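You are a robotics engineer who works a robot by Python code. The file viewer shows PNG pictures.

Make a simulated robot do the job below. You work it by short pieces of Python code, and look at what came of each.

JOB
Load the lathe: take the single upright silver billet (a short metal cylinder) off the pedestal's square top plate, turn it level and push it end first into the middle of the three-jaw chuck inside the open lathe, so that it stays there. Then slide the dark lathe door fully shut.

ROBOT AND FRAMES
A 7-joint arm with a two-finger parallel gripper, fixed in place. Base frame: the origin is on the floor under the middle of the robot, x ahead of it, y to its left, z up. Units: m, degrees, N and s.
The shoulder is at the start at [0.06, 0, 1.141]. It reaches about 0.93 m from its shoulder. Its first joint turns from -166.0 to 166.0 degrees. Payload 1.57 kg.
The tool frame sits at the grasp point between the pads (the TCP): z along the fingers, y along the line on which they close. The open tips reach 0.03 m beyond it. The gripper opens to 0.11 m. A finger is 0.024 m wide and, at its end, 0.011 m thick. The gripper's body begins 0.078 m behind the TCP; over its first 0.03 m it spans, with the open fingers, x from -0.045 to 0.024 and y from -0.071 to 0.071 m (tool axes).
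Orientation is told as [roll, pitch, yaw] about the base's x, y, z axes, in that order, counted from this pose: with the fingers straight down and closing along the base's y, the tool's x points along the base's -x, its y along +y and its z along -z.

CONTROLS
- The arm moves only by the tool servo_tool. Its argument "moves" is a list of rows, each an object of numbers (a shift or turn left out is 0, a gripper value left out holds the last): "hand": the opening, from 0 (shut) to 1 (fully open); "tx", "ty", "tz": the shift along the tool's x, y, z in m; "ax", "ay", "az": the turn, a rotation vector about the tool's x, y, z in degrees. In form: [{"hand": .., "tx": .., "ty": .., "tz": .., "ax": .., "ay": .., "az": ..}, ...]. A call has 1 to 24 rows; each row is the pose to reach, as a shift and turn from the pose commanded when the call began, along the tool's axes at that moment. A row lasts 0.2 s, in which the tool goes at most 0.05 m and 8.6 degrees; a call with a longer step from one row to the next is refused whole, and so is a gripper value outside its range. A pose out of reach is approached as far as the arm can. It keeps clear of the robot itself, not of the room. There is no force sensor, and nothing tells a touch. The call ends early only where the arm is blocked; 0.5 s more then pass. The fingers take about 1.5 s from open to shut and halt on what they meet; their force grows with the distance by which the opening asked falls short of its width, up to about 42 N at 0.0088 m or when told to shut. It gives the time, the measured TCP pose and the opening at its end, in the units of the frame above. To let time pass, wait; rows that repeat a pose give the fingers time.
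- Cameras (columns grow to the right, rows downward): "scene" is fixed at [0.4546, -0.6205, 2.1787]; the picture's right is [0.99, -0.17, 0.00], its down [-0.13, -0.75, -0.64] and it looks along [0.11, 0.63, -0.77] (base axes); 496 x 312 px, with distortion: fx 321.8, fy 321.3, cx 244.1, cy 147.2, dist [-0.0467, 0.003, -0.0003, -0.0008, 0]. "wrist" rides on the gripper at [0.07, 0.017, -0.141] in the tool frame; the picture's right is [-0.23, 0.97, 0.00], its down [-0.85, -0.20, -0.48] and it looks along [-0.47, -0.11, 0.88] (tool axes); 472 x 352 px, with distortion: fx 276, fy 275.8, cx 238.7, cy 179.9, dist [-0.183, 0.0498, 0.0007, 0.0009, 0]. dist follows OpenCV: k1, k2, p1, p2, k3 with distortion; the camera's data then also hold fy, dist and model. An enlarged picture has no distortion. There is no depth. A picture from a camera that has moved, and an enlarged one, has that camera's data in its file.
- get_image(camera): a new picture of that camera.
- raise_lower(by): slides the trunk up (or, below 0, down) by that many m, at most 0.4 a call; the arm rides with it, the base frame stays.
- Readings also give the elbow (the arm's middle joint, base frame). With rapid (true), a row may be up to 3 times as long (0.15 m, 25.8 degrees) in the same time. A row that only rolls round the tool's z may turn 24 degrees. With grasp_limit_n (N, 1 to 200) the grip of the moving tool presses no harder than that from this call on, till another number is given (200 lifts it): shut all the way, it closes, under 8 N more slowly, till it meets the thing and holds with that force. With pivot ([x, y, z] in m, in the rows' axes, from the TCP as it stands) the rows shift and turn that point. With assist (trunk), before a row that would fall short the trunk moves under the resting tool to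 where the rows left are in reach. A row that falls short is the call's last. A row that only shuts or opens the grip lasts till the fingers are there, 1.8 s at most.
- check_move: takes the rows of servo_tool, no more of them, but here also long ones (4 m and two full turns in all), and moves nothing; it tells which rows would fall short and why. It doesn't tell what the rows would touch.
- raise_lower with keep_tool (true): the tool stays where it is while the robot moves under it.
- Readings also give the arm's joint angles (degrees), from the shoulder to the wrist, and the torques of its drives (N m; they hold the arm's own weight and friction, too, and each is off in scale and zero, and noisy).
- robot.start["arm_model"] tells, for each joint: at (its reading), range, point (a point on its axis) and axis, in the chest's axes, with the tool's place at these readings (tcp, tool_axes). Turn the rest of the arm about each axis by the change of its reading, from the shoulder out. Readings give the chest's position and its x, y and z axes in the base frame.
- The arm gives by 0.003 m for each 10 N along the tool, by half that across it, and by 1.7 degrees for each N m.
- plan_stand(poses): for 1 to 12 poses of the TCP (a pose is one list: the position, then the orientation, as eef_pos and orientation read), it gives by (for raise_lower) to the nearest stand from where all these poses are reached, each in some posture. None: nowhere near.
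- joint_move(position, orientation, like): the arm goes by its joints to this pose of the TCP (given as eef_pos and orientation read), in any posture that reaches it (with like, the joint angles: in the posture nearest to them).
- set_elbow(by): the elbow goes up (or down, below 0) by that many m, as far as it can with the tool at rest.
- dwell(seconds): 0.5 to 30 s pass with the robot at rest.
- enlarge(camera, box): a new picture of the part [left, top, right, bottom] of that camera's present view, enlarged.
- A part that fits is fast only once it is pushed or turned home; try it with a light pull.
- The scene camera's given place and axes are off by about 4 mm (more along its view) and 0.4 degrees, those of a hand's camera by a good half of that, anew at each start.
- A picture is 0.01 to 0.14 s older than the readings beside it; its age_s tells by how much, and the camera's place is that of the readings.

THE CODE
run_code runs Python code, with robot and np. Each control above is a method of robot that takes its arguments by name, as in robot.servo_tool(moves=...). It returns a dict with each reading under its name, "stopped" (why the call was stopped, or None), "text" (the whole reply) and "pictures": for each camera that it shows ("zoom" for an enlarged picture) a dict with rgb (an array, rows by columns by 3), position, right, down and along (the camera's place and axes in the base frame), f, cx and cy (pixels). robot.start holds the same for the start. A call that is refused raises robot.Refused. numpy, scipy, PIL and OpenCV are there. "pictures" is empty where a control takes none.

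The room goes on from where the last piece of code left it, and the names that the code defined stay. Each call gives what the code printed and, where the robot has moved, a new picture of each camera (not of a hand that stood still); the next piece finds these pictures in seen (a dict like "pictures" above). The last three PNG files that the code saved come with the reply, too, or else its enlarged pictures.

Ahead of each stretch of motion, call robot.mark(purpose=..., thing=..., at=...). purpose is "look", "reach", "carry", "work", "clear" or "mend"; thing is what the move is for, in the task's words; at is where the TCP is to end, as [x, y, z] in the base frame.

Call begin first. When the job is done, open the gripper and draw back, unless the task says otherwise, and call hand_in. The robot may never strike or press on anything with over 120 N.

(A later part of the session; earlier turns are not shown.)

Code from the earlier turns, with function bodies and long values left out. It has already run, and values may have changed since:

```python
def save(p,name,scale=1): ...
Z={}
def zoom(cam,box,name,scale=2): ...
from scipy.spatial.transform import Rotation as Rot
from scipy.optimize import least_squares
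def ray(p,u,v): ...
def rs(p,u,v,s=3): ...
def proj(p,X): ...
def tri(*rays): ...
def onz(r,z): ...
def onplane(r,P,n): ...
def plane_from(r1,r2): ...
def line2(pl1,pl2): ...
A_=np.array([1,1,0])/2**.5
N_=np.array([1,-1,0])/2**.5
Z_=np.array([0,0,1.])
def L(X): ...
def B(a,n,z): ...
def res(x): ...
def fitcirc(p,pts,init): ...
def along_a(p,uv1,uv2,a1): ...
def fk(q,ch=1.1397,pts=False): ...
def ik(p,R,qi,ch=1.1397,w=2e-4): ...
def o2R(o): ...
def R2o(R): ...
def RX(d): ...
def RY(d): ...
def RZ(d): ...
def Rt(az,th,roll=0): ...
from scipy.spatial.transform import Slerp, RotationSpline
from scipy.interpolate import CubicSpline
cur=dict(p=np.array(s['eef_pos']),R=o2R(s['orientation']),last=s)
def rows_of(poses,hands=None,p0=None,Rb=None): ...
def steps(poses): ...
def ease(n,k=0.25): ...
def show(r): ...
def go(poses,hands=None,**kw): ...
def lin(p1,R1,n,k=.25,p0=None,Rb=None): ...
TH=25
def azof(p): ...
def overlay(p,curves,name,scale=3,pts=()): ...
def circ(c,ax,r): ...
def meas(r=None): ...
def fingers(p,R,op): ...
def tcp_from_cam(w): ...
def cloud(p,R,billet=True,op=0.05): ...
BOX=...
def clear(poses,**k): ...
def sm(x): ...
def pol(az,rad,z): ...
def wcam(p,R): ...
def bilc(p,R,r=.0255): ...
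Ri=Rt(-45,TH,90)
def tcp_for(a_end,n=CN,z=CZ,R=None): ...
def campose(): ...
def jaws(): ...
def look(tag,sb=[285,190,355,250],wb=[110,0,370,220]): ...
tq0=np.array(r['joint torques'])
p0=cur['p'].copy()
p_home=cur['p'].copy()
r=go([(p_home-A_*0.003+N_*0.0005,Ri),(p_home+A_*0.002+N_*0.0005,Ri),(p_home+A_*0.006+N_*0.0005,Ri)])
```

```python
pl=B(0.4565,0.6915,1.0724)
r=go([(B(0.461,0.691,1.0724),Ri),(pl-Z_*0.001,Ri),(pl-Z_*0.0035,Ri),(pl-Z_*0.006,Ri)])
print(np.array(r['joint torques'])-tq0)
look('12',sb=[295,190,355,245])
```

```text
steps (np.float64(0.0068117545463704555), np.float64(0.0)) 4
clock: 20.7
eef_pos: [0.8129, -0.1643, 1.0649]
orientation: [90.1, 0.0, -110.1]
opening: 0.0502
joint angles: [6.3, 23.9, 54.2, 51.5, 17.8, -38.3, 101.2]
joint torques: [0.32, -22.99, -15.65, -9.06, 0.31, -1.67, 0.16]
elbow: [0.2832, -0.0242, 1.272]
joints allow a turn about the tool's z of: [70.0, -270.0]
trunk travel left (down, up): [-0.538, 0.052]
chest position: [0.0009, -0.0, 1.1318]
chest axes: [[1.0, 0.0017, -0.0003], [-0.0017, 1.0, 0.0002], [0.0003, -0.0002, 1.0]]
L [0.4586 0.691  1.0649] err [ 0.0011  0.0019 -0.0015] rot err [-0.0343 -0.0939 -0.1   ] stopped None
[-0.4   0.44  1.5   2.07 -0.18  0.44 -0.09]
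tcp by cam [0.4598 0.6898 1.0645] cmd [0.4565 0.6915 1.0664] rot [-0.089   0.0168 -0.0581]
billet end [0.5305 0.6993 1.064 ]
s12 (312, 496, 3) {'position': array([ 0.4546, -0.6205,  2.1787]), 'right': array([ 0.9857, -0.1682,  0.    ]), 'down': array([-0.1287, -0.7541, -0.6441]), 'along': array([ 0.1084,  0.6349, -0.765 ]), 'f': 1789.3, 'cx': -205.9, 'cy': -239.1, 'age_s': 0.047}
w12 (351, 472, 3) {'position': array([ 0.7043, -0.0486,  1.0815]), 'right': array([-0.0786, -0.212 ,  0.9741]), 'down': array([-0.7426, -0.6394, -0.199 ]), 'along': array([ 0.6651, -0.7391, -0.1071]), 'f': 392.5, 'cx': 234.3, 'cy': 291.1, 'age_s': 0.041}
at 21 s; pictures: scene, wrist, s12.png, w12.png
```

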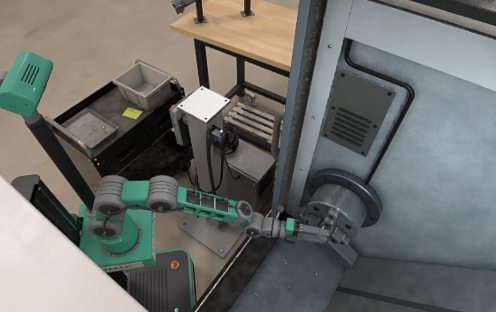

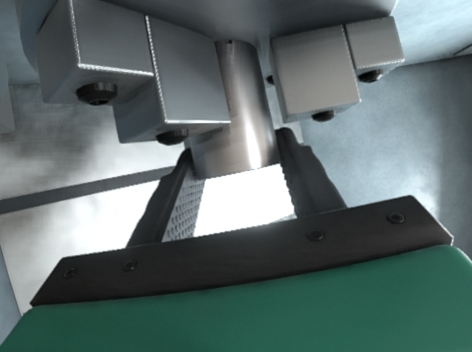

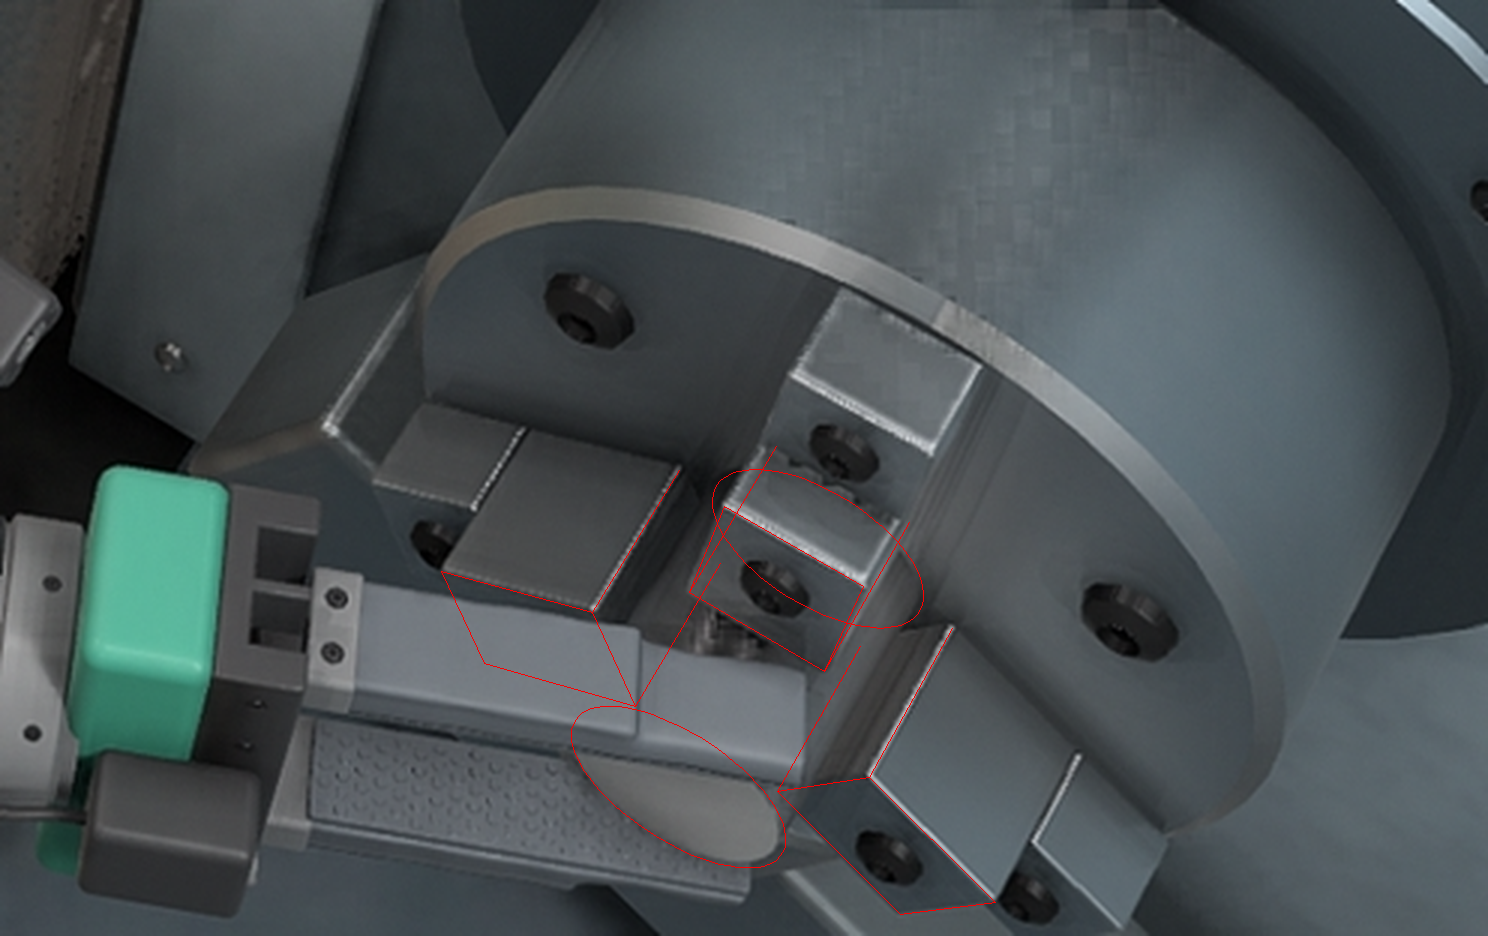

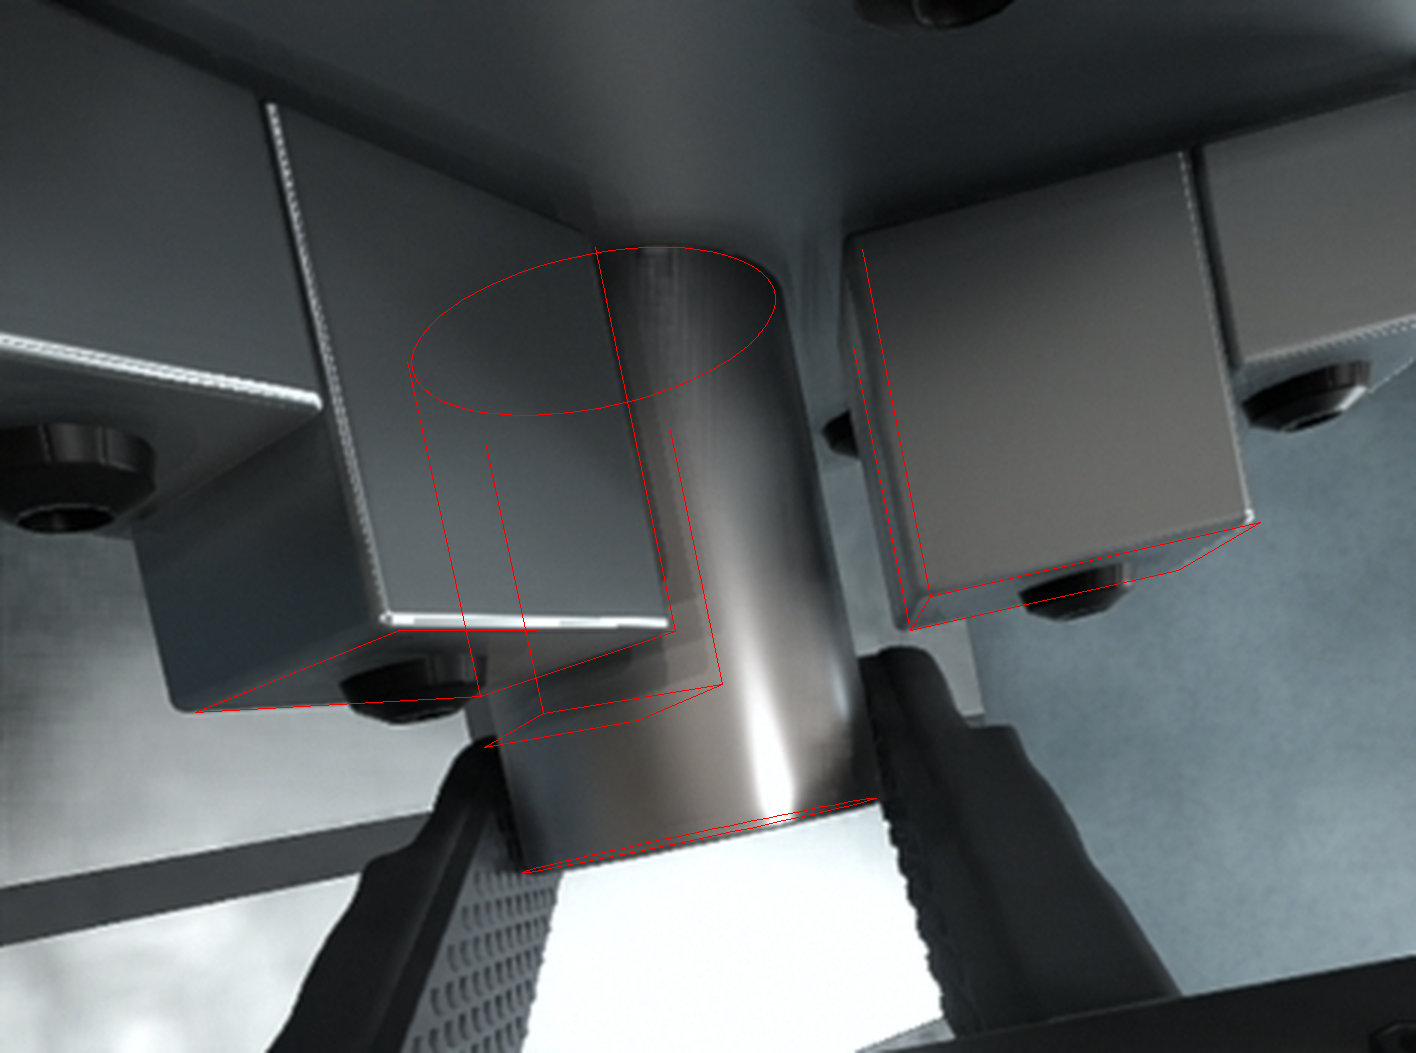

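```python
robot.mark(purpose='clear',thing='silver billet',at=B(.41,.60,1.07).round(4).tolist())
r=go([(cur['p'].copy(),Ri)],hands=[0.62])
print(np.array(r['joint torques'])-tq0)
look('13',sb=[295,190,355,245])
```

```text
steps (np.float64(0.0), np.float64(0.0)) 1
clock: 21.7
eef_pos: [0.8117, -0.1629, 1.0658]
orientation: [90.0, -0.1, -109.8]
opening: 0.0682
joint angles: [6.3, 23.7, 54.2, 51.7, 17.3, -38.2, 100.8]
joint torques: [0.87, -20.75, -14.09, -8.52, 0.32, -1.25, 0.09]
elbow: [0.2835, -0.0264, 1.2717]
joints allow a turn about the tool's z of: [70.0, -270.0]
trunk travel left (down, up): [-0.538, 0.052]
chest position: [0.0005, 0.0002, 1.1318]
chest axes: [[1.0, -0.0001, 0.0], [0.0001, 1.0, 0.0], [0.0, 0.0, 1.0]]
L [0.4588 0.6891 1.0658] err [-0.0001  0.0033 -0.0006] rot err [-0.094  0.034  0.2  ] stopped None
[ 0.15  2.68  3.06  2.61 -0.17  0.86 -0.16]
tcp by cam [0.4594 0.69   1.0653] cmd [0.4565 0.6915 1.0664] rot [-0.1256  0.0711  0.2096]
billet end [0.5301 0.6995 1.0648]
s13 (312, 496, 3) {'position': array([ 0.4546, -0.6205,  2.1787]), 'right': array([ 0.9857, -0.1682,  0.    ]), 'down': array([-0.1287, -0.7541, -0.6441]), 'along': array([ 0.1084,  0.6349, -0.765 ]), 'f': 1789.3, 'cx': -205.9, 'cy': -239.1, 'age_s': 0.049}
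w13 (351, 472, 3) {'position': array([ 0.7042, -0.0491,  1.0823]), 'right': array([-0.0767, -0.2117,  0.9743]), 'down': array([-0.7398, -0.643 , -0.1979]), 'along': array([ 0.6684, -0.736 , -0.1073]), 'f': 392.5, 'cx': 234.3, 'cy': 291.1, 'age_s': 0.043}
at 22 s; pictures: scene, wrist, s13.png, w13.png
```

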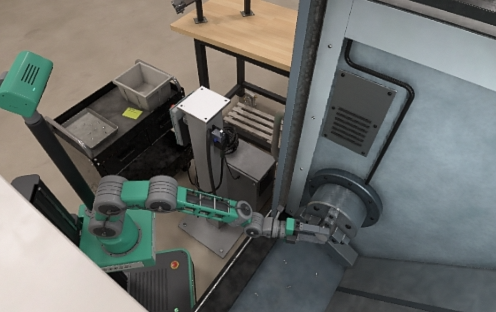

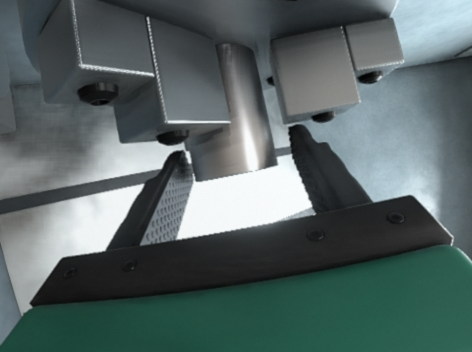

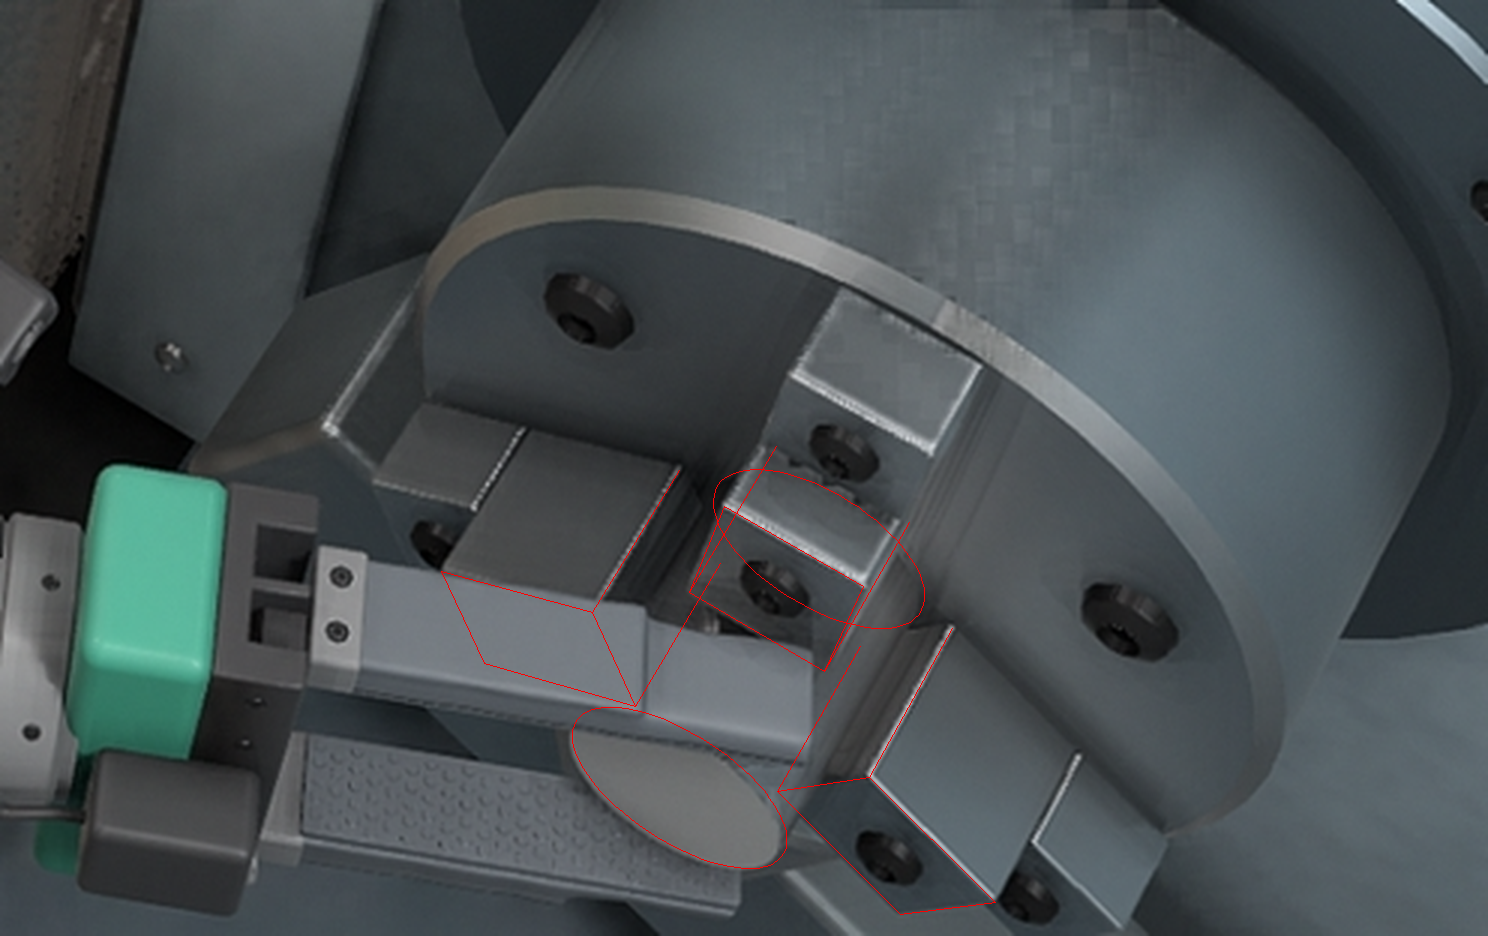

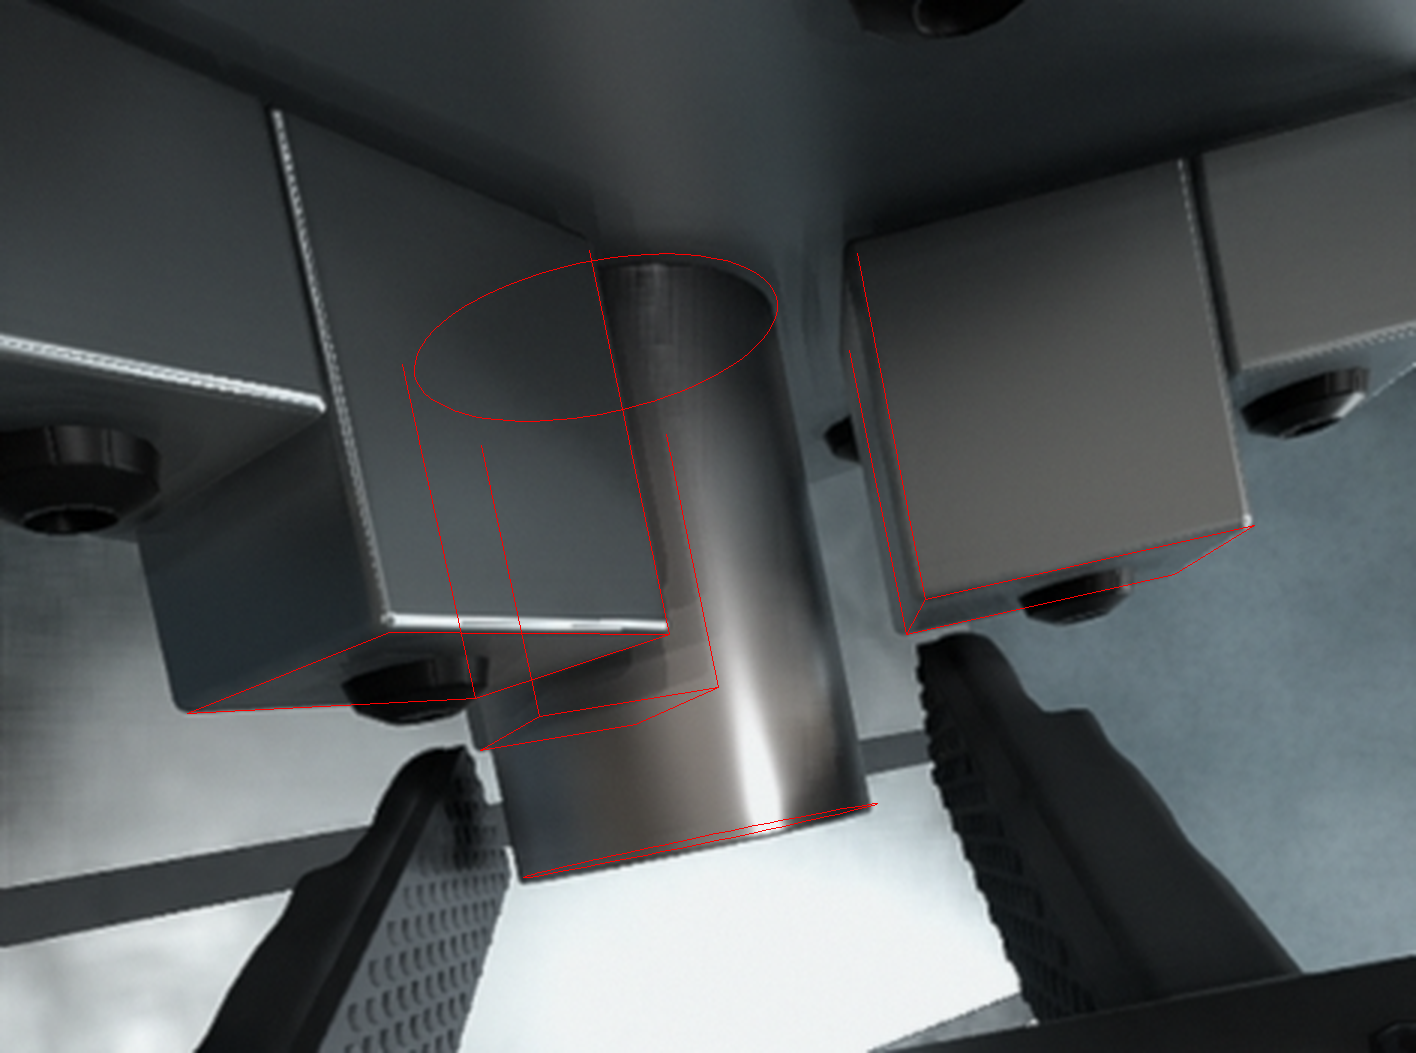

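```python
qn=r['joint angles'];chz=r['chest position'][2]
HA,HN=0.67,0.36
def doorpath(th,z,psi0,psi1,ch,n=12,roll=0,qi=None,verbose=True):
    q=qi if qi is not None else [-25,10,40,50,20,30,0];out=[]
    for u in np.linspace(0,1,n):
        psi=psi0+(psi1-psi0)*u
        p=B(HA-0.696*u,HN,z);R=Rt(45-psi,th)@RZ(roll)
        q,e,er=ik(p,R,q,ch);_,_,P=fk(q,ch,True)
        out.append((q,e,er))
        if verbose: print(round(u,2),q.round(0),round(e,3),round(er,1),'J3',P[2].round(2),'J4',P[3].round(2),'wr',L(P[5]).round(2))
    return out
for th,z,ch in[(30,1.25,1.13),(45,1.28,1.13),(30,1.25,0.95),(15,1.25,0.85)]:
    print(th,z,ch);doorpath(th,z,45,100,ch,n=8)
S=robot.get_image(camera='scene')['pictures']['scene']
z=zoom('scene',[0,30,150,260],'self',3)
```

```text
30 1.25 1.13
0.0 [-30.   3.  41.  52.  28.  25.   3.] 0.0 0.0 J3 [0.07 0.   1.29] J4 [0.18 0.07 1.37] wr [0.52 0.21 1.37]
0.14 [-31. -16.  46.  70.  35.  22.   7.] 0.0 0.0 J3 [ 0.02 -0.02  1.28] J4 [0.12 0.03 1.4 ] wr [0.44 0.19 1.37]
0.29 [-31. -32.  48.  85.  43.  22.   9.] 0.0 0.0 J3 [-0.01 -0.04  1.26] J4 [ 0.06 -0.    1.4 ] wr [0.37 0.18 1.37]
0.43 [-32. -46.  48.  98.  51.  24.   9.] 0.0 0.0 J3 [-0.03 -0.06  1.24] J4 [ 0.   -0.04  1.39] wr [0.29 0.16 1.37]
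0.57 [-31. -58.  45. 110.  59.  27.   7.] 0.0 0.0 J3 [-0.05 -0.07  1.21] J4 [-0.05 -0.07  1.37] wr [0.22 0.16 1.37]
0.71 [-28. -69.  41. 120.  66.  30.   1.] 0.0 0.0 J3 [-0.07 -0.07  1.19] J4 [-0.11 -0.09  1.34] wr [0.15 0.15 1.37]
0.86 [-12. -80.  37. 126.  62.  33.  -6.] 0.0 0.0 J3 [-0.09 -0.03  1.16] J4 [-0.17 -0.05  1.3 ] wr [0.08 0.15 1.37]
1.0 [ 75. -74.  23. 135. -21.  35.   2.] 0.0 0.0 J3 [0.02 0.15 1.17] J4 [-0.    0.24  1.3 ] wr [0.01 0.15 1.37]
45 1.28 1.13
0.0 [-28.  22.  22.  38.  33.  52.  -6.] 0.0 0.0 J3 [0.11 0.03 1.28] J4 [0.23 0.09 1.36] wr [0.55 0.24 1.45]
0.14 [-28.  -2.  31.  58.  37.  46.  -2.] 0.0 0.0 J3 [ 0.06 -0.    1.29] J4 [0.15 0.05 1.4 ] wr [0.47 0.22 1.45]
0.29 [-27. -19.  35.  74.  42.  45.   0.] 0.0 0.0 J3 [ 0.02 -0.02  1.28] J4 [0.09 0.01 1.42] wr [0.39 0.21 1.45]
0.43 [-25. -33.  36.  87.  49.  45.   0.] 0.0 0.0 J3 [-0.02 -0.04  1.26] J4 [ 0.02 -0.02  1.42] wr [0.31 0.2  1.45]
0.57 [-22. -45.  35.  98.  55.  46.  -3.] 0.0 0.0 J3 [-0.04 -0.04  1.24] J4 [-0.03 -0.04  1.4 ] wr [0.23 0.19 1.45]
0.71 [-14. -55.  33. 106.  59.  49.  -8.] 0.0 0.0 J3 [-0.07 -0.03  1.22] J4 [-0.09 -0.04  1.38] wr [0.16 0.19 1.45]
0.86 [  8. -66.  34. 110.  48.  53. -12.] 0.0 0.0 J3 [-0.08  0.02  1.19] J4 [-0.13  0.03  1.35] wr [0.08 0.19 1.45]
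1.0 [ 67. -62.  25. 117. -15.  55.   4.] 0.0 0.0 J3 [0.01 0.13 1.2 ] J4 [-0.02  0.19  1.35] wr [0.   0.19 1.45]
30 1.25 0.95
0.0 [-32.  36.  -2.  30.  46.  51. -21.] 0.0 0.0 J3 [0.14 0.05 1.08] J4 [0.24 0.11 1.19] wr [0.52 0.21 1.37]
0.14 [-32.   8.   9.  58.  48.  41. -13.] 0.0 0.0 J3 [0.08 0.01 1.11] J4 [0.15 0.05 1.24] wr [0.44 0.19 1.37]
0.29 [-33.  -8.  12.  73.  56.  38. -13.] 0.0 0.0 J3 [ 0.04 -0.01  1.11] J4 [0.08 0.02 1.26] wr [0.37 0.18 1.37]
0.43 [-34. -20.  12.  83.  65.  37. -15.] 0.0 0.0 J3 [ 0.02 -0.03  1.1 ] J4 [ 0.03 -0.02  1.26] wr [0.29 0.16 1.37]
0.57 [-34. -29.  11.  91.  75.  36. -19.] 0.0 0.0 J3 [-0.   -0.04  1.09] J4 [-0.01 -0.05  1.25] wr [0.22 0.16 1.37]
0.71 [-30. -38.  10.  97.  83.  35. -24.] 0.0 0.0 J3 [-0.02 -0.05  1.07] J4 [-0.06 -0.07  1.23] wr [0.15 0.15 1.37]
0.86 [-17. -45.   8. 102.  81.  38. -29.] 0.0 0.0 J3 [-0.05 -0.03  1.06] J4 [-0.11 -0.05  1.21] wr [0.08 0.15 1.37]
1.0 [ 29. -83.  72.  62.  51.  61. -34.] 0.0 0.0 J3 [-0.08  0.08  0.97] J4 [-0.07  0.07  1.13] wr [0.01 0.15 1.37]
15 1.25 0.85
0.0 [-33.  43. -13.  25.  45.  42. -25.] 0.002 0.4 J3 [0.15 0.06 0.96] J4 [0.24 0.12 1.08] wr [0.5  0.19 1.31]
0.14 [-35.  14.  -6.  60.  49.  30. -17.] 0.0 0.0 J3 [0.09 0.02 1.  ] J4 [0.14 0.06 1.15] wr [0.43 0.17 1.31]
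0.29 [-37.   0.  -4.  74.  59.  26. -17.] 0.0 0.0 J3 [0.06 0.   1.01] J4 [0.08 0.02 1.17] wr [0.36 0.16 1.31]
0.43 [-39. -11.  -4.  84.  69.  24. -20.] 0.0 0.0 J3 [ 0.04 -0.02  1.  ] J4 [ 0.03 -0.02  1.16] wr [0.29 0.14 1.31]
0.57 [-41. -20.  -5.  91.  80.  21. -24.] 0.0 0.0 J3 [ 0.02 -0.03  1.  ] J4 [-0.   -0.06  1.15] wr [0.22 0.13 1.31]
0.71 [-37. -25. -13. 100.  84.  20. -29.] 0.008 0.9 J3 [ 0.01 -0.04  0.99] J4 [-0.05 -0.08  1.14] wr [0.15 0.13 1.31]
0.86 [-27. -33. -13. 103.  84.  22. -34.] 0.01 0.8 J3 [-0.02 -0.04  0.98] J4 [-0.09 -0.08  1.12] wr [0.08 0.13 1.31]
1.0 [ 19. -70.  50.  69.  53.  45. -33.] 0.0 0.0 J3 [-0.08  0.05  0.9 ] J4 [-0.1   0.05  1.06] wr [0.02 0.13 1.31]
self (312, 496, 3) {'position': array([ 0.4546, -0.6205,  2.1787]), 'right': array([ 0.9857, -0.1682,  0.    ]), 'down': array([-0.1287, -0.7541, -0.6441]), 'along': array([ 0.1084,  0.6349, -0.765 ]), 'f': 421.4, 'cx': 362.8, 'cy': 158.6, 'age_s': 0.049}
at 22 s; pictures: self.png
```

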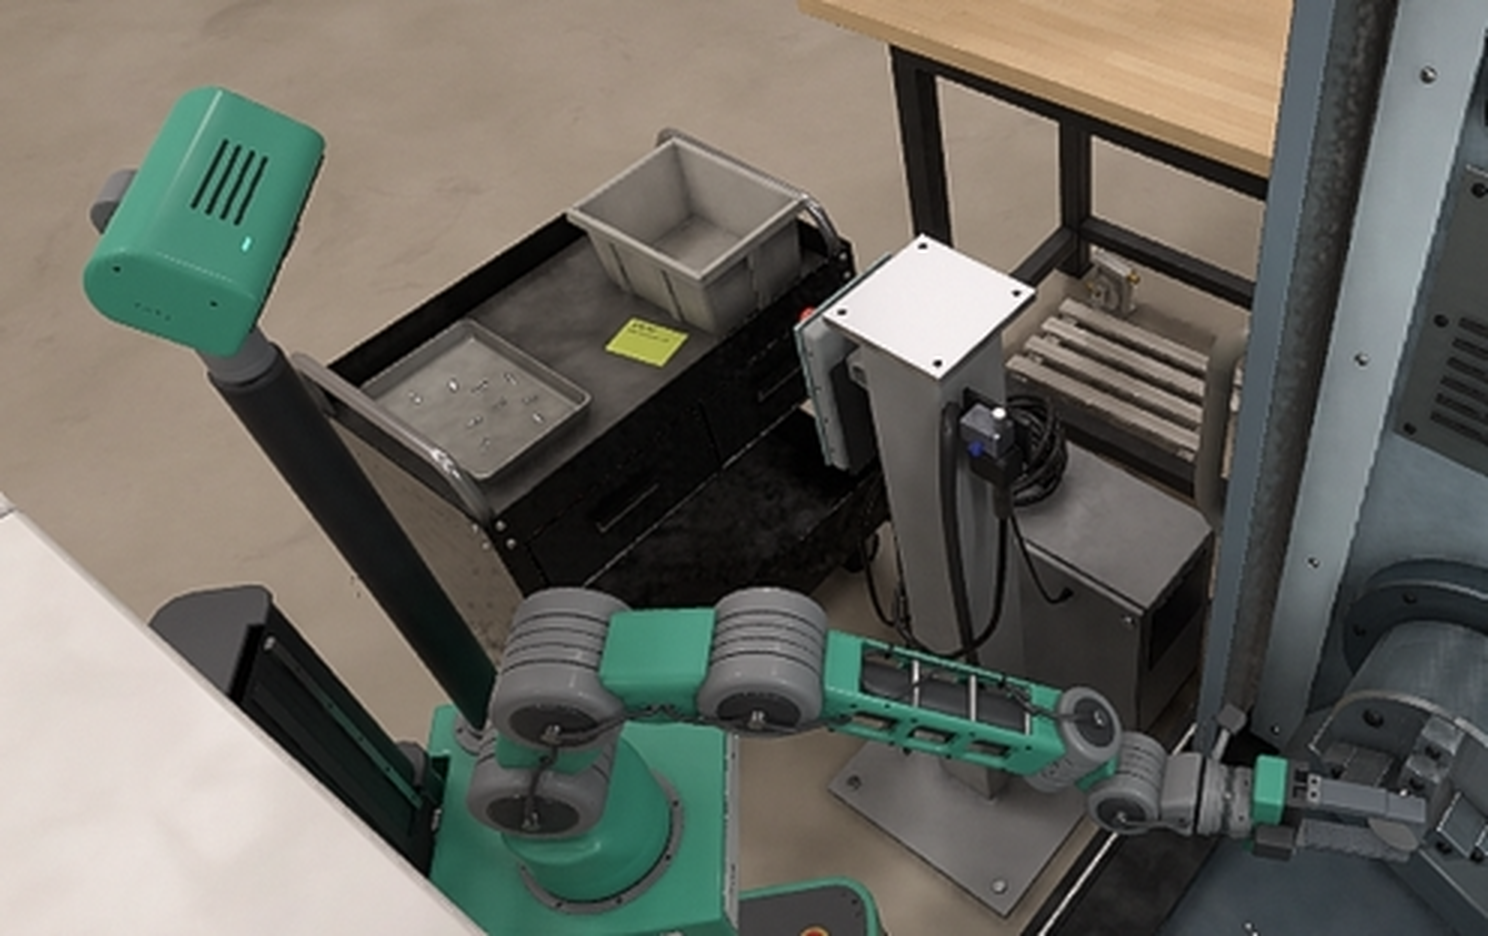

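```python
zs=Z['self']
mb=onz(rs(zs,478,735),0.97);print('mast base',mb)
print('mast top',tri((mb,Z_),rs(zs,243,368)))
print('head',tri((mb,Z_),rs(zs,200,215)))
for y in(0.05,): print('col top corner',onplane(rs(zs,268,592),[0,y,0],np.array([0,1.,0])))
print('plate corners',onz(rs(zs,437,708),.97),onz(rs(zs,728,930),.97))
def approach(th,z,psi0,dz=0):
    R=Rt(45-psi0,th);ph=B(HA,HN,z+dz)
    return [(B(.42,.62,1.07),Ri),(B(.40,.42,1.13+dz/2),Rt(-25,TH*.5+th*.5,60)),(B(.48,.30,z+dz),Rt(5,th,20)),(ph-R[:,2]*.08,R),(ph,R)]
def slide(ths,z,psis,dz=0,n=12):
    out=[]
    for u in np.linspace(0,1,n+1)[1:]:
        f=lambda v:np.interp(u,np.linspace(0,1,len(v)),v)
        out.append((B(HA-.696*u,HN,z+dz),Rt(45-f(psis),f(ths))))
    return out
def chk(ths,z,psis,dz=0):
    P=approach(ths[0],z,psis[0],dz)+slide(ths,z,psis,dz)
    print(ths,z,psis,dz,'->',robot.check_move(moves=rows_of(P))['text'])
chk([45],1.28,[40,55,100])
chk([45],1.28,[40,65,125])
chk([45],1.28,[40,80,140])
chk([30],1.28,[40,80,140])
chk([40,55,75],1.30,[35,50,100])
chk([20,35,50],1.28,[35,45,100],.15)
chk([0,15,35],1.28,[35,45,100],.3)
```

```text
mast base [-0.0774  0.1375  0.97  ]
mast top (array([-0.0678,  0.1439,  1.5055]), [0.0115, 0.0115])
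head (array([-0.0532,  0.1523,  1.6316]), [0.0284, 0.0284])
col top corner [-0.0852  0.05    1.3611]
plate corners [-0.1257  0.1788  0.97  ] [ 0.1882 -0.1197  0.97  ]
[45] 1.28 [40, 55, 100] 0 -> would fall short: row 14, 15, 16, 17 (row 14: the arm would meet the robot's body; short by 0.056 m and 8.0 degrees; the last pose is in reach with the trunk moved by -0.15 m; with assist the robot looks for a place from which the rows are in reach)
[45] 1.28 [40, 65, 125] 0 -> every row is in reach
[45] 1.28 [40, 80, 140] 0 -> would fall short: row 15, 16, 17 (row 15: joint 5 at its end (1 is at the shoulder); short by 0.039 m and 8.0 degrees; the last pose is in reach with the trunk moved by 0.05 m; with assist the robot looks for a place from which the rows are in reach)
[30] 1.28 [40, 80, 140] 0 -> would fall short: row 14, 15, 16, 17 (row 14: joint 5 at its end (1 is at the shoulder); short by 0.054 m and 10.0 degrees; no clear posture reaches the last pose from here; it does with the tool turned by [10.0, -6.0, 9.0] degrees about the base axes; with assist the robot looks for a place from which the rows are in reach)
[40, 55, 75] 1.3 [35, 50, 100] 0 -> every row is in reach
[20, 35, 50] 1.28 [35, 45, 100] 0.15 -> would fall short: row 17 (row 17: the arm would meet the robot's body; short by 0.037 m and 6.0 degrees; another posture of the arm reaches the last pose; with assist the robot looks for a place from which the rows are in reach)
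[0, 15, 35] 1.28 [35, 45, 100] 0.3 -> would fall short: row 15, 16, 17 (row 15: joint 5 at its end (1 is at the shoulder); short by 0.028 m and 5.0 degrees; another posture of the arm reaches the last pose; with assist the robot looks for a place from which the rows are in reach)
at 22 s; pictures: scene, wrist
```

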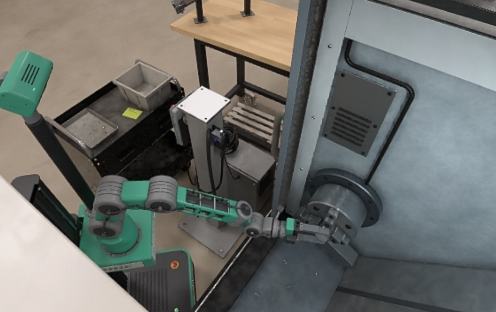

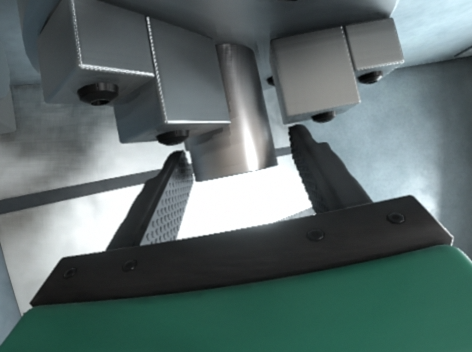

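```python
Rp=Rt(45-38,42)
pp=B(HA,HN,1.28)-Rp[:,2]*0.12
K=np.array([cur['p'],B(.428,.645,1.067),B(.405,.52,1.125),B(.465,.365,1.285),pp])
dd=np.r_[0,np.cumsum(np.linalg.norm(np.diff(K,axis=0),axis=1))];cs=CubicSpline(dd/dd[-1],K,bc_type='natural')
sl=Slerp([0,1],Rot.from_matrix([Ri,Rp]))
poses=[]
for u in ease(22,.22):
    w=np.clip((u-.09)/.91,0,1);w=.5*w+.5*sm(w)
    poses.append((cs(u),sl(min(w,1)).as_matrix()))
BOX['bil']=([.456,.673,1.038],[.53,.725,1.09]);BOX['chuck']=([.484,.595,.965],[.7,.805,1.175])
print(steps(poses),clear(poses,billet=False,op=.068))
q=qn
for p,R in poses:
    q,e,er=ik(p,R,q,chz);print(L(p),q.round(0),round(e,4))
print(robot.check_move(moves=rows_of(poses))['text'])
print(proj(wcam(*poses[-1]),[B(HA,HN,1.33),B(HA,HN,1.12),B(HA,.42,1.35),B(.593,.421,1.3)]))
```

```text
ped [0.439 0.433 0.425 0.413 0.401 0.381 0.361 0.342 0.328 0.317 0.308 0.298 0.291 0.286 0.281 0.275 0.27  0.265 0.262 0.26  0.26  0.26 ]
(np.float64(0.03662867740163631), np.float64(8.686054250992319)) {'ped': (np.float64(0.26), 21), 'brk': (np.float64(0.253), 11), 'pend': (np.float64(0.401), 21), 'door': (np.float64(0.056), 19), 'hdl': (np.float64(0.027), 21), 'wall': (np.float64(0.32), 8), 'chuck': (np.float64(0.006), 0), 'bil': (np.float64(0.006), 0)}
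[0.4545 0.6885 1.0663] [  6.  23.  55.  53.  17. -39. 101.] 0.0
[0.4485 0.6795 1.0659] [  6.  20.  56.  55.  18. -40. 102.] 0.0
[0.4388 0.6645 1.0657] [  6.  16.  58.  59.  19. -41. 103.] 0.0
[0.427  0.643  1.0673] [  5.  11.  61.  64.  20. -43. 104.] 0.0
[0.416  0.6145 1.0739] [  5.   3.  62.  72.  18. -45.  99.] 0.0
[0.4089 0.5832 1.0864] [  6.  -5.  63.  81.  14. -46.  92.] 0.0
[0.4056 0.5521 1.1033] [  6. -13.  62.  89.   9. -44.  83.] 0.0
[0.405  0.5219 1.1236] [  6. -21.  59.  96.   4. -40.  73.] 0.0
[0.4062 0.4932 1.1464] [  6. -28.  56. 102.  -0. -34.  64.] 0.0
[0.4093 0.4663 1.1707] [  6. -34.  53. 107.  -3. -26.  56.] 0.0
[0.4149 0.4412 1.1959] [  5. -38.  49. 109.  -5. -17.  48.] 0.0
[0.4233 0.4181 1.2211] [  2. -40.  45. 109.  -5.  -7.  42.] 0.0
[0.4349 0.397  1.2456] [ -1. -41.  42. 107.  -4.   3.  36.] 0.0
[0.4503 0.3781 1.2687] [ -5. -39.  38. 103.  -1.  12.  30.] 0.0
[0.4699 0.3614 1.2896] [ -9. -35.  35.  97.   2.  21.  24.] 0.0
[0.4936 0.3468 1.3078] [-14. -30.  33.  91.   6.  29.  18.] 0.0
[0.5208 0.3339 1.324 ] [-19. -23.  30.  83.  11.  36.  12.] 0.0
[0.5482 0.323  1.3377] [-23. -15.  26.  75.  16.  42.   6.] 0.0
[0.5705 0.315  1.3478] [-26.  -9.  23.  69.  20.  46.   1.] 0.0
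[0.5867 0.3095 1.3548] [-28.  -3.  21.  64.  24.  49.  -3.] 0.0
[0.5965 0.3062 1.3589] [-29.  -0.  19.  61.  26.  51.  -5.] 0.0
[0.5997 0.3051 1.3603] [-30.   1.  19.  60.  27.  51.  -6.] 0.0
every row is in reach
[[247.0655 164.7635]
 [215.3396   0.3212]
 [210.553  201.6694]
 [136.7011 149.1318]]
at 22 s; pictures: scene, wrist
```

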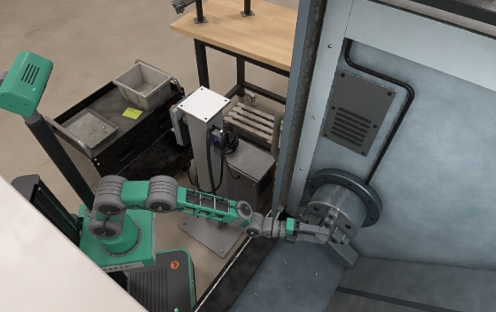

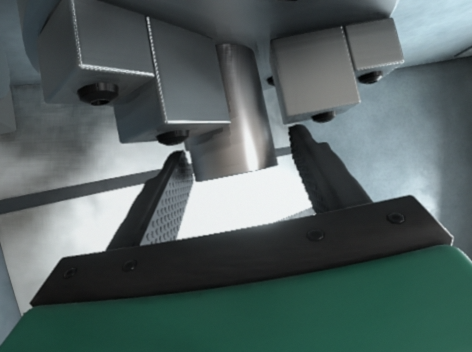

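```python
poses=[]
for u in ease(24,.22):
    w=np.clip((u-.09)/.91,0,1);w=.6*w+.4*sm(w)
    poses.append((cs(u),sl(min(w,1)).as_matrix()))
print(steps(poses))
robot.mark(purpose='reach',thing='lathe door handle',at=B(HA,HN,1.28).round(4).tolist())
r=go(poses)
z=zoom('wrist',[90,0,380,250],'wh',3)
z=zoom('scene',[220,60,320,170],'sh',3)
z=zoom('scene',[295,190,355,245],'sb',3)
```

```text
(np.float64(0.03354518703998067), np.float64(7.6412976884356985))
steps (np.float64(0.03354518703998067), np.float64(7.6412976884356985)) 24
clock: 27.0
eef_pos: [0.64, 0.2111, 1.3594]
orientation: [0.3, -47.9, 6.9]
opening: 0.0682
joint angles: [-29.5, 1.3, 18.9, 59.4, 26.7, 51.6, -6.0]
joint torques: [0.49, -14.51, -11.93, -9.24, -0.1, -0.95, 0.17]
elbow: [0.1404, 0.0443, 1.423]
joints allow a turn about the tool's z of: [180.0, -160.0]
trunk travel left (down, up): [-0.538, 0.052]
chest position: [0.0005, 0.0003, 1.1318]
chest axes: [[1.0, 0.0, 0.0], [0.0, 1.0, -0.0001], [0.0, 0.0001, 1.0]]
L [0.6018 0.3033 1.3594] err [ 0.0002  0.0028 -0.0009] rot err [0.1874 0.1236 0.1228] stopped None
wh (351, 472, 3) {'position': array([0.4873, 0.206 , 1.4034]), 'right': array([0.0269, 0.9844, 0.1738]), 'down': array([ 0.2411, -0.1752,  0.9545]), 'along': array([ 0.9701,  0.0162, -0.2421]), 'f': 342.7, 'cx': 242.4, 'cy': 257.4, 'age_s': 0.021}
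sh (312, 496, 3) {'position': array([ 0.4546, -0.6205,  2.1787]), 'right': array([ 0.9857, -0.1682,  0.    ]), 'down': array([-0.1287, -0.7541, -0.6441]), 'along': array([ 0.1084,  0.6349, -0.765 ]), 'f': 905.4, 'cx': 174.5, 'cy': 247.0, 'age_s': 0.093}
sb (312, 496, 3) {'position': array([ 0.4546, -0.6205,  2.1787]), 'right': array([ 0.9857, -0.1682,  0.    ]), 'down': array([-0.1287, -0.7541, -0.6441]), 'along': array([ 0.1084,  0.6349, -0.765 ]), 'f': 1789.3, 'cx': -205.9, 'cy': -239.1, 'age_s': 0.093}
at 27 s; pictures: scene, wrist, wh.png, sh.png, sb.png
```

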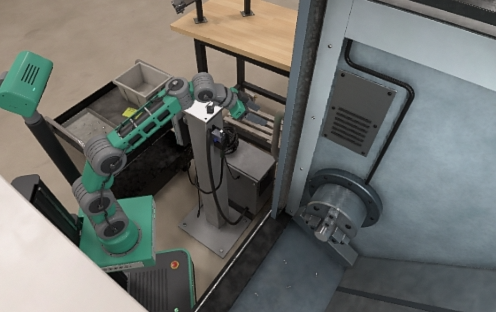

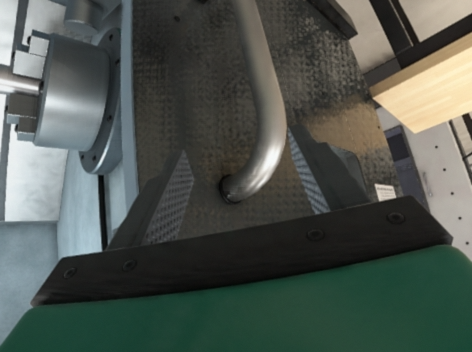

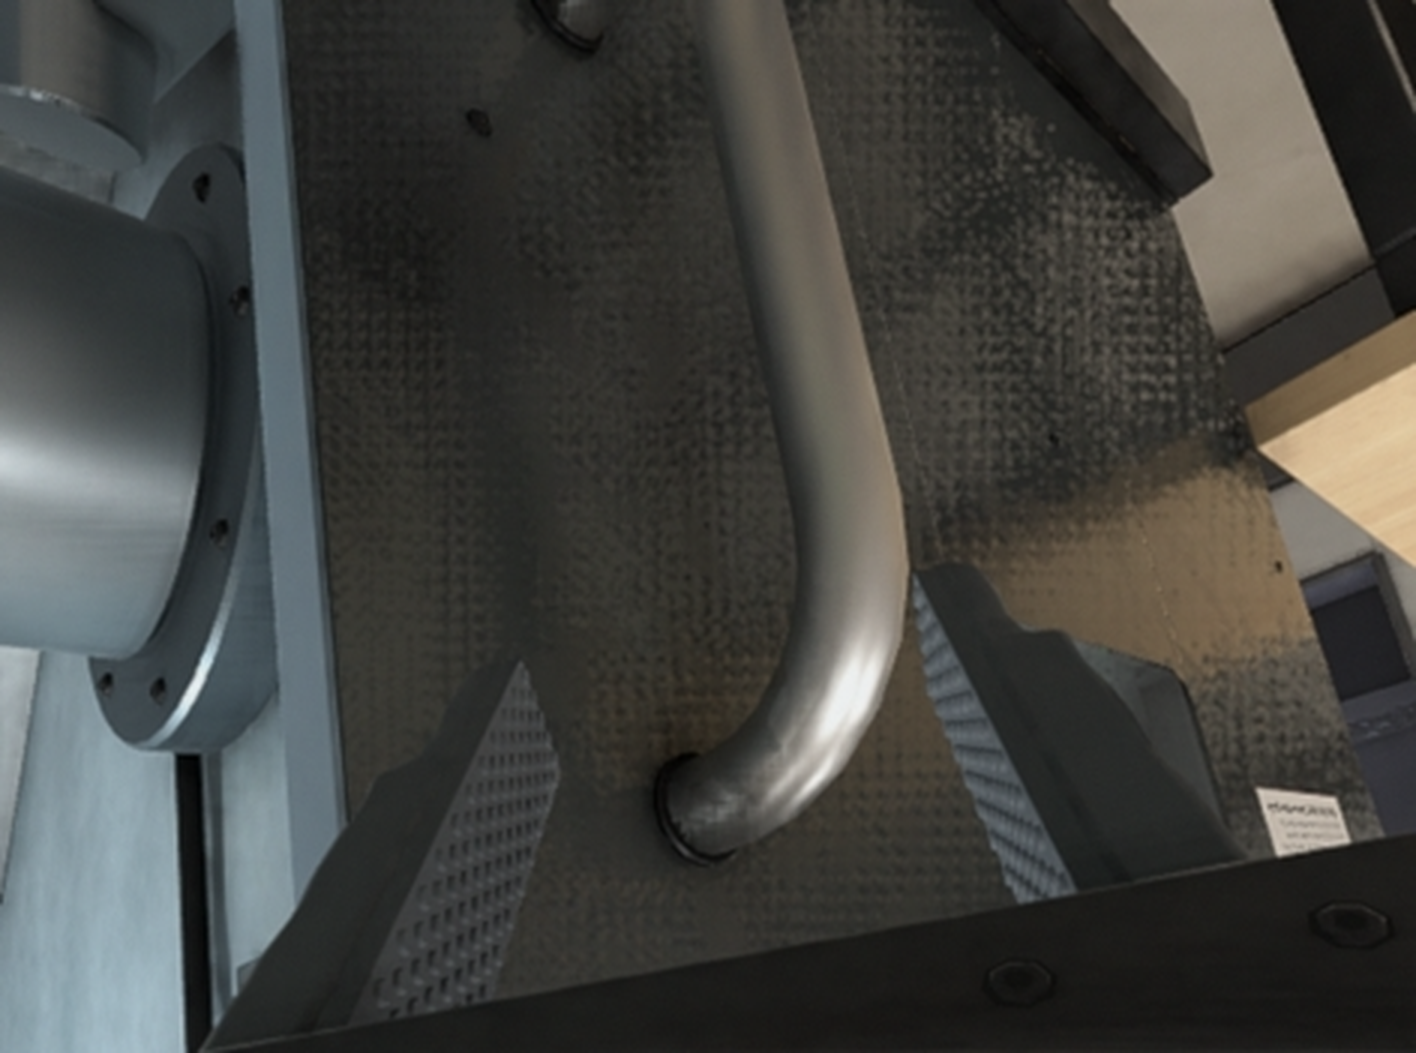

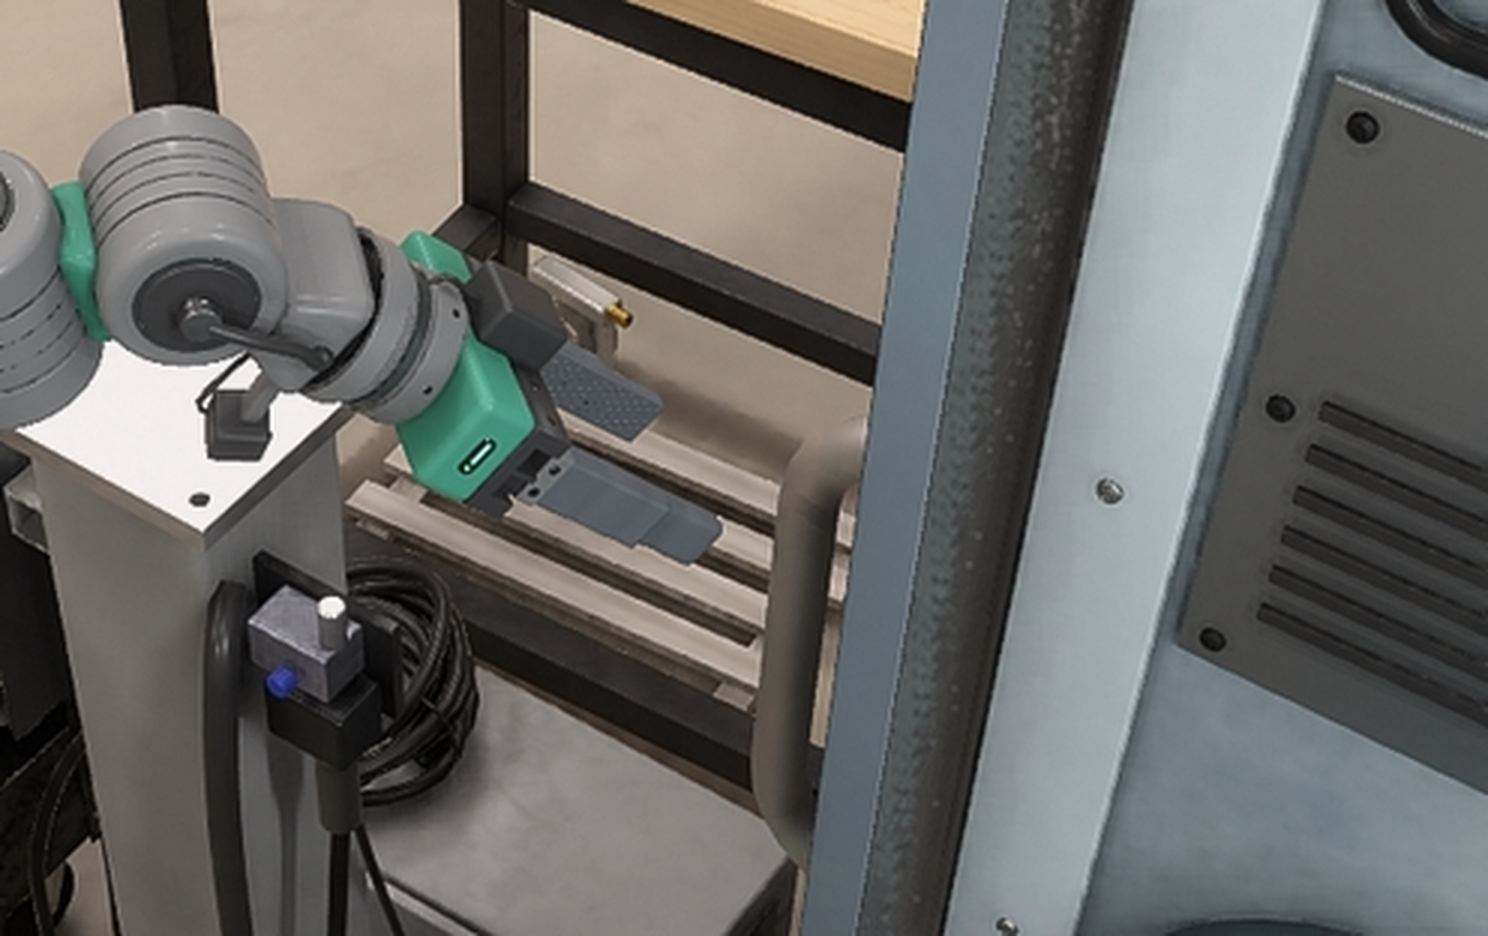

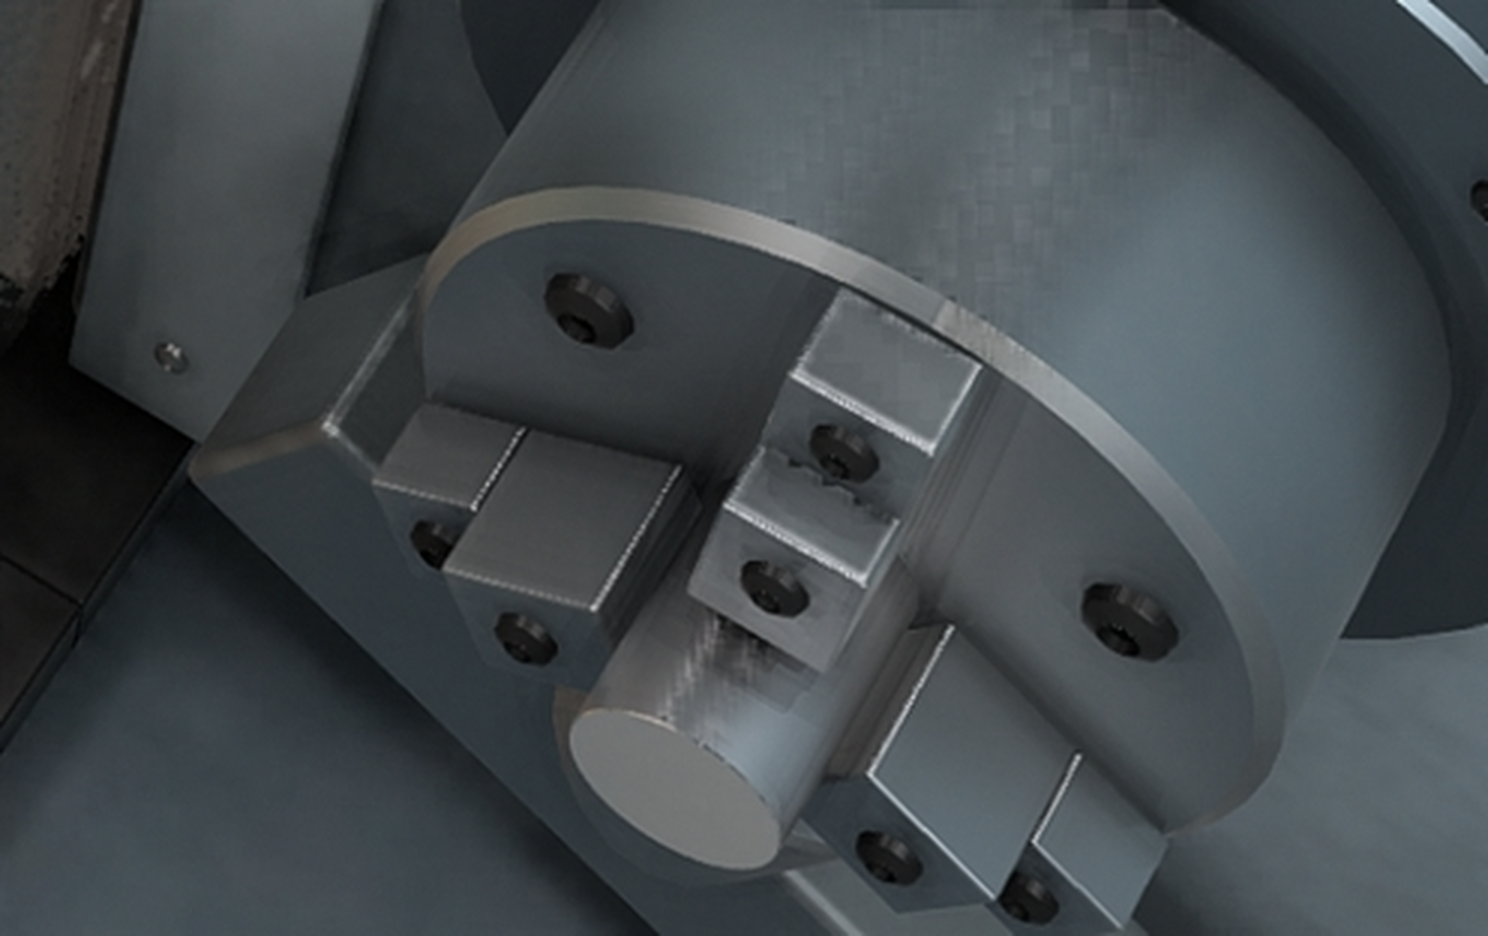

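```python
wh=Z['wh'];hd=Z['hdl']
def res(x):
    c=B(x[0],x[1],0);e=[]
    for p,uv in[(wh,(697,10)),(wh,(780,10)),(wh,(748,280)),(wh,(848,280)),(wh,(780,440)),(wh,(887,440)),(hd,(610,340)),(hd,(696,340)),(hd,(590,560)),(hd,(668,560))]:
        o,d=rs(p,*uv);nn=np.cross(d,Z_);nn/=np.linalg.norm(nn);e.append(abs((c-o)@nn)-x[2])
    return e
f=least_squares(res,[.69,.35,.013]);print(f.x,np.array(f.fun)*1000)
HA,HN,HR=f.x
for nm,uv in dict(top_mount=(703,808),bot_mount=(572,12)).items(): print(nm,L(onplane(rs(wh,*uv),B(0,.421,0),N_)),L(onplane(rs(wh,*uv),B(HA,0,0),A_)))
for uv in[(848,500),(855,580),(840,680),(800,770),(750,805)]: print(L(onplane(rs(wh,*uv),B(HA,0,0),A_)))
print('door edge',[L(onplane(rs(wh,*uv),B(0,.421,0),N_)) for uv in[(283,10),(346,810)]])
```

```text
[0.7041 0.343  0.0139] [-1.9653 -1.0729  0.0124 -0.2216  0.5708 -0.1093  1.1017  0.7466  0.3528  0.5848]
top_mount [0.7061 0.421  1.3356] [0.7041 0.4189 1.3362]
bot_mount [0.7103 0.421  1.0162] [0.7041 0.4148 1.0271]
[0.7041 0.3429 1.2711]
[0.7041 0.3464 1.2933]
[0.7041 0.3582 1.3175]
[0.7041 0.3782 1.3367]
[0.7041 0.3994 1.3408]
door edge [array([0.5949, 0.421 , 1.0993]), array([0.593 , 0.421 , 1.3388])]
at 27 s; pictures: none, as the robot has not moved
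```

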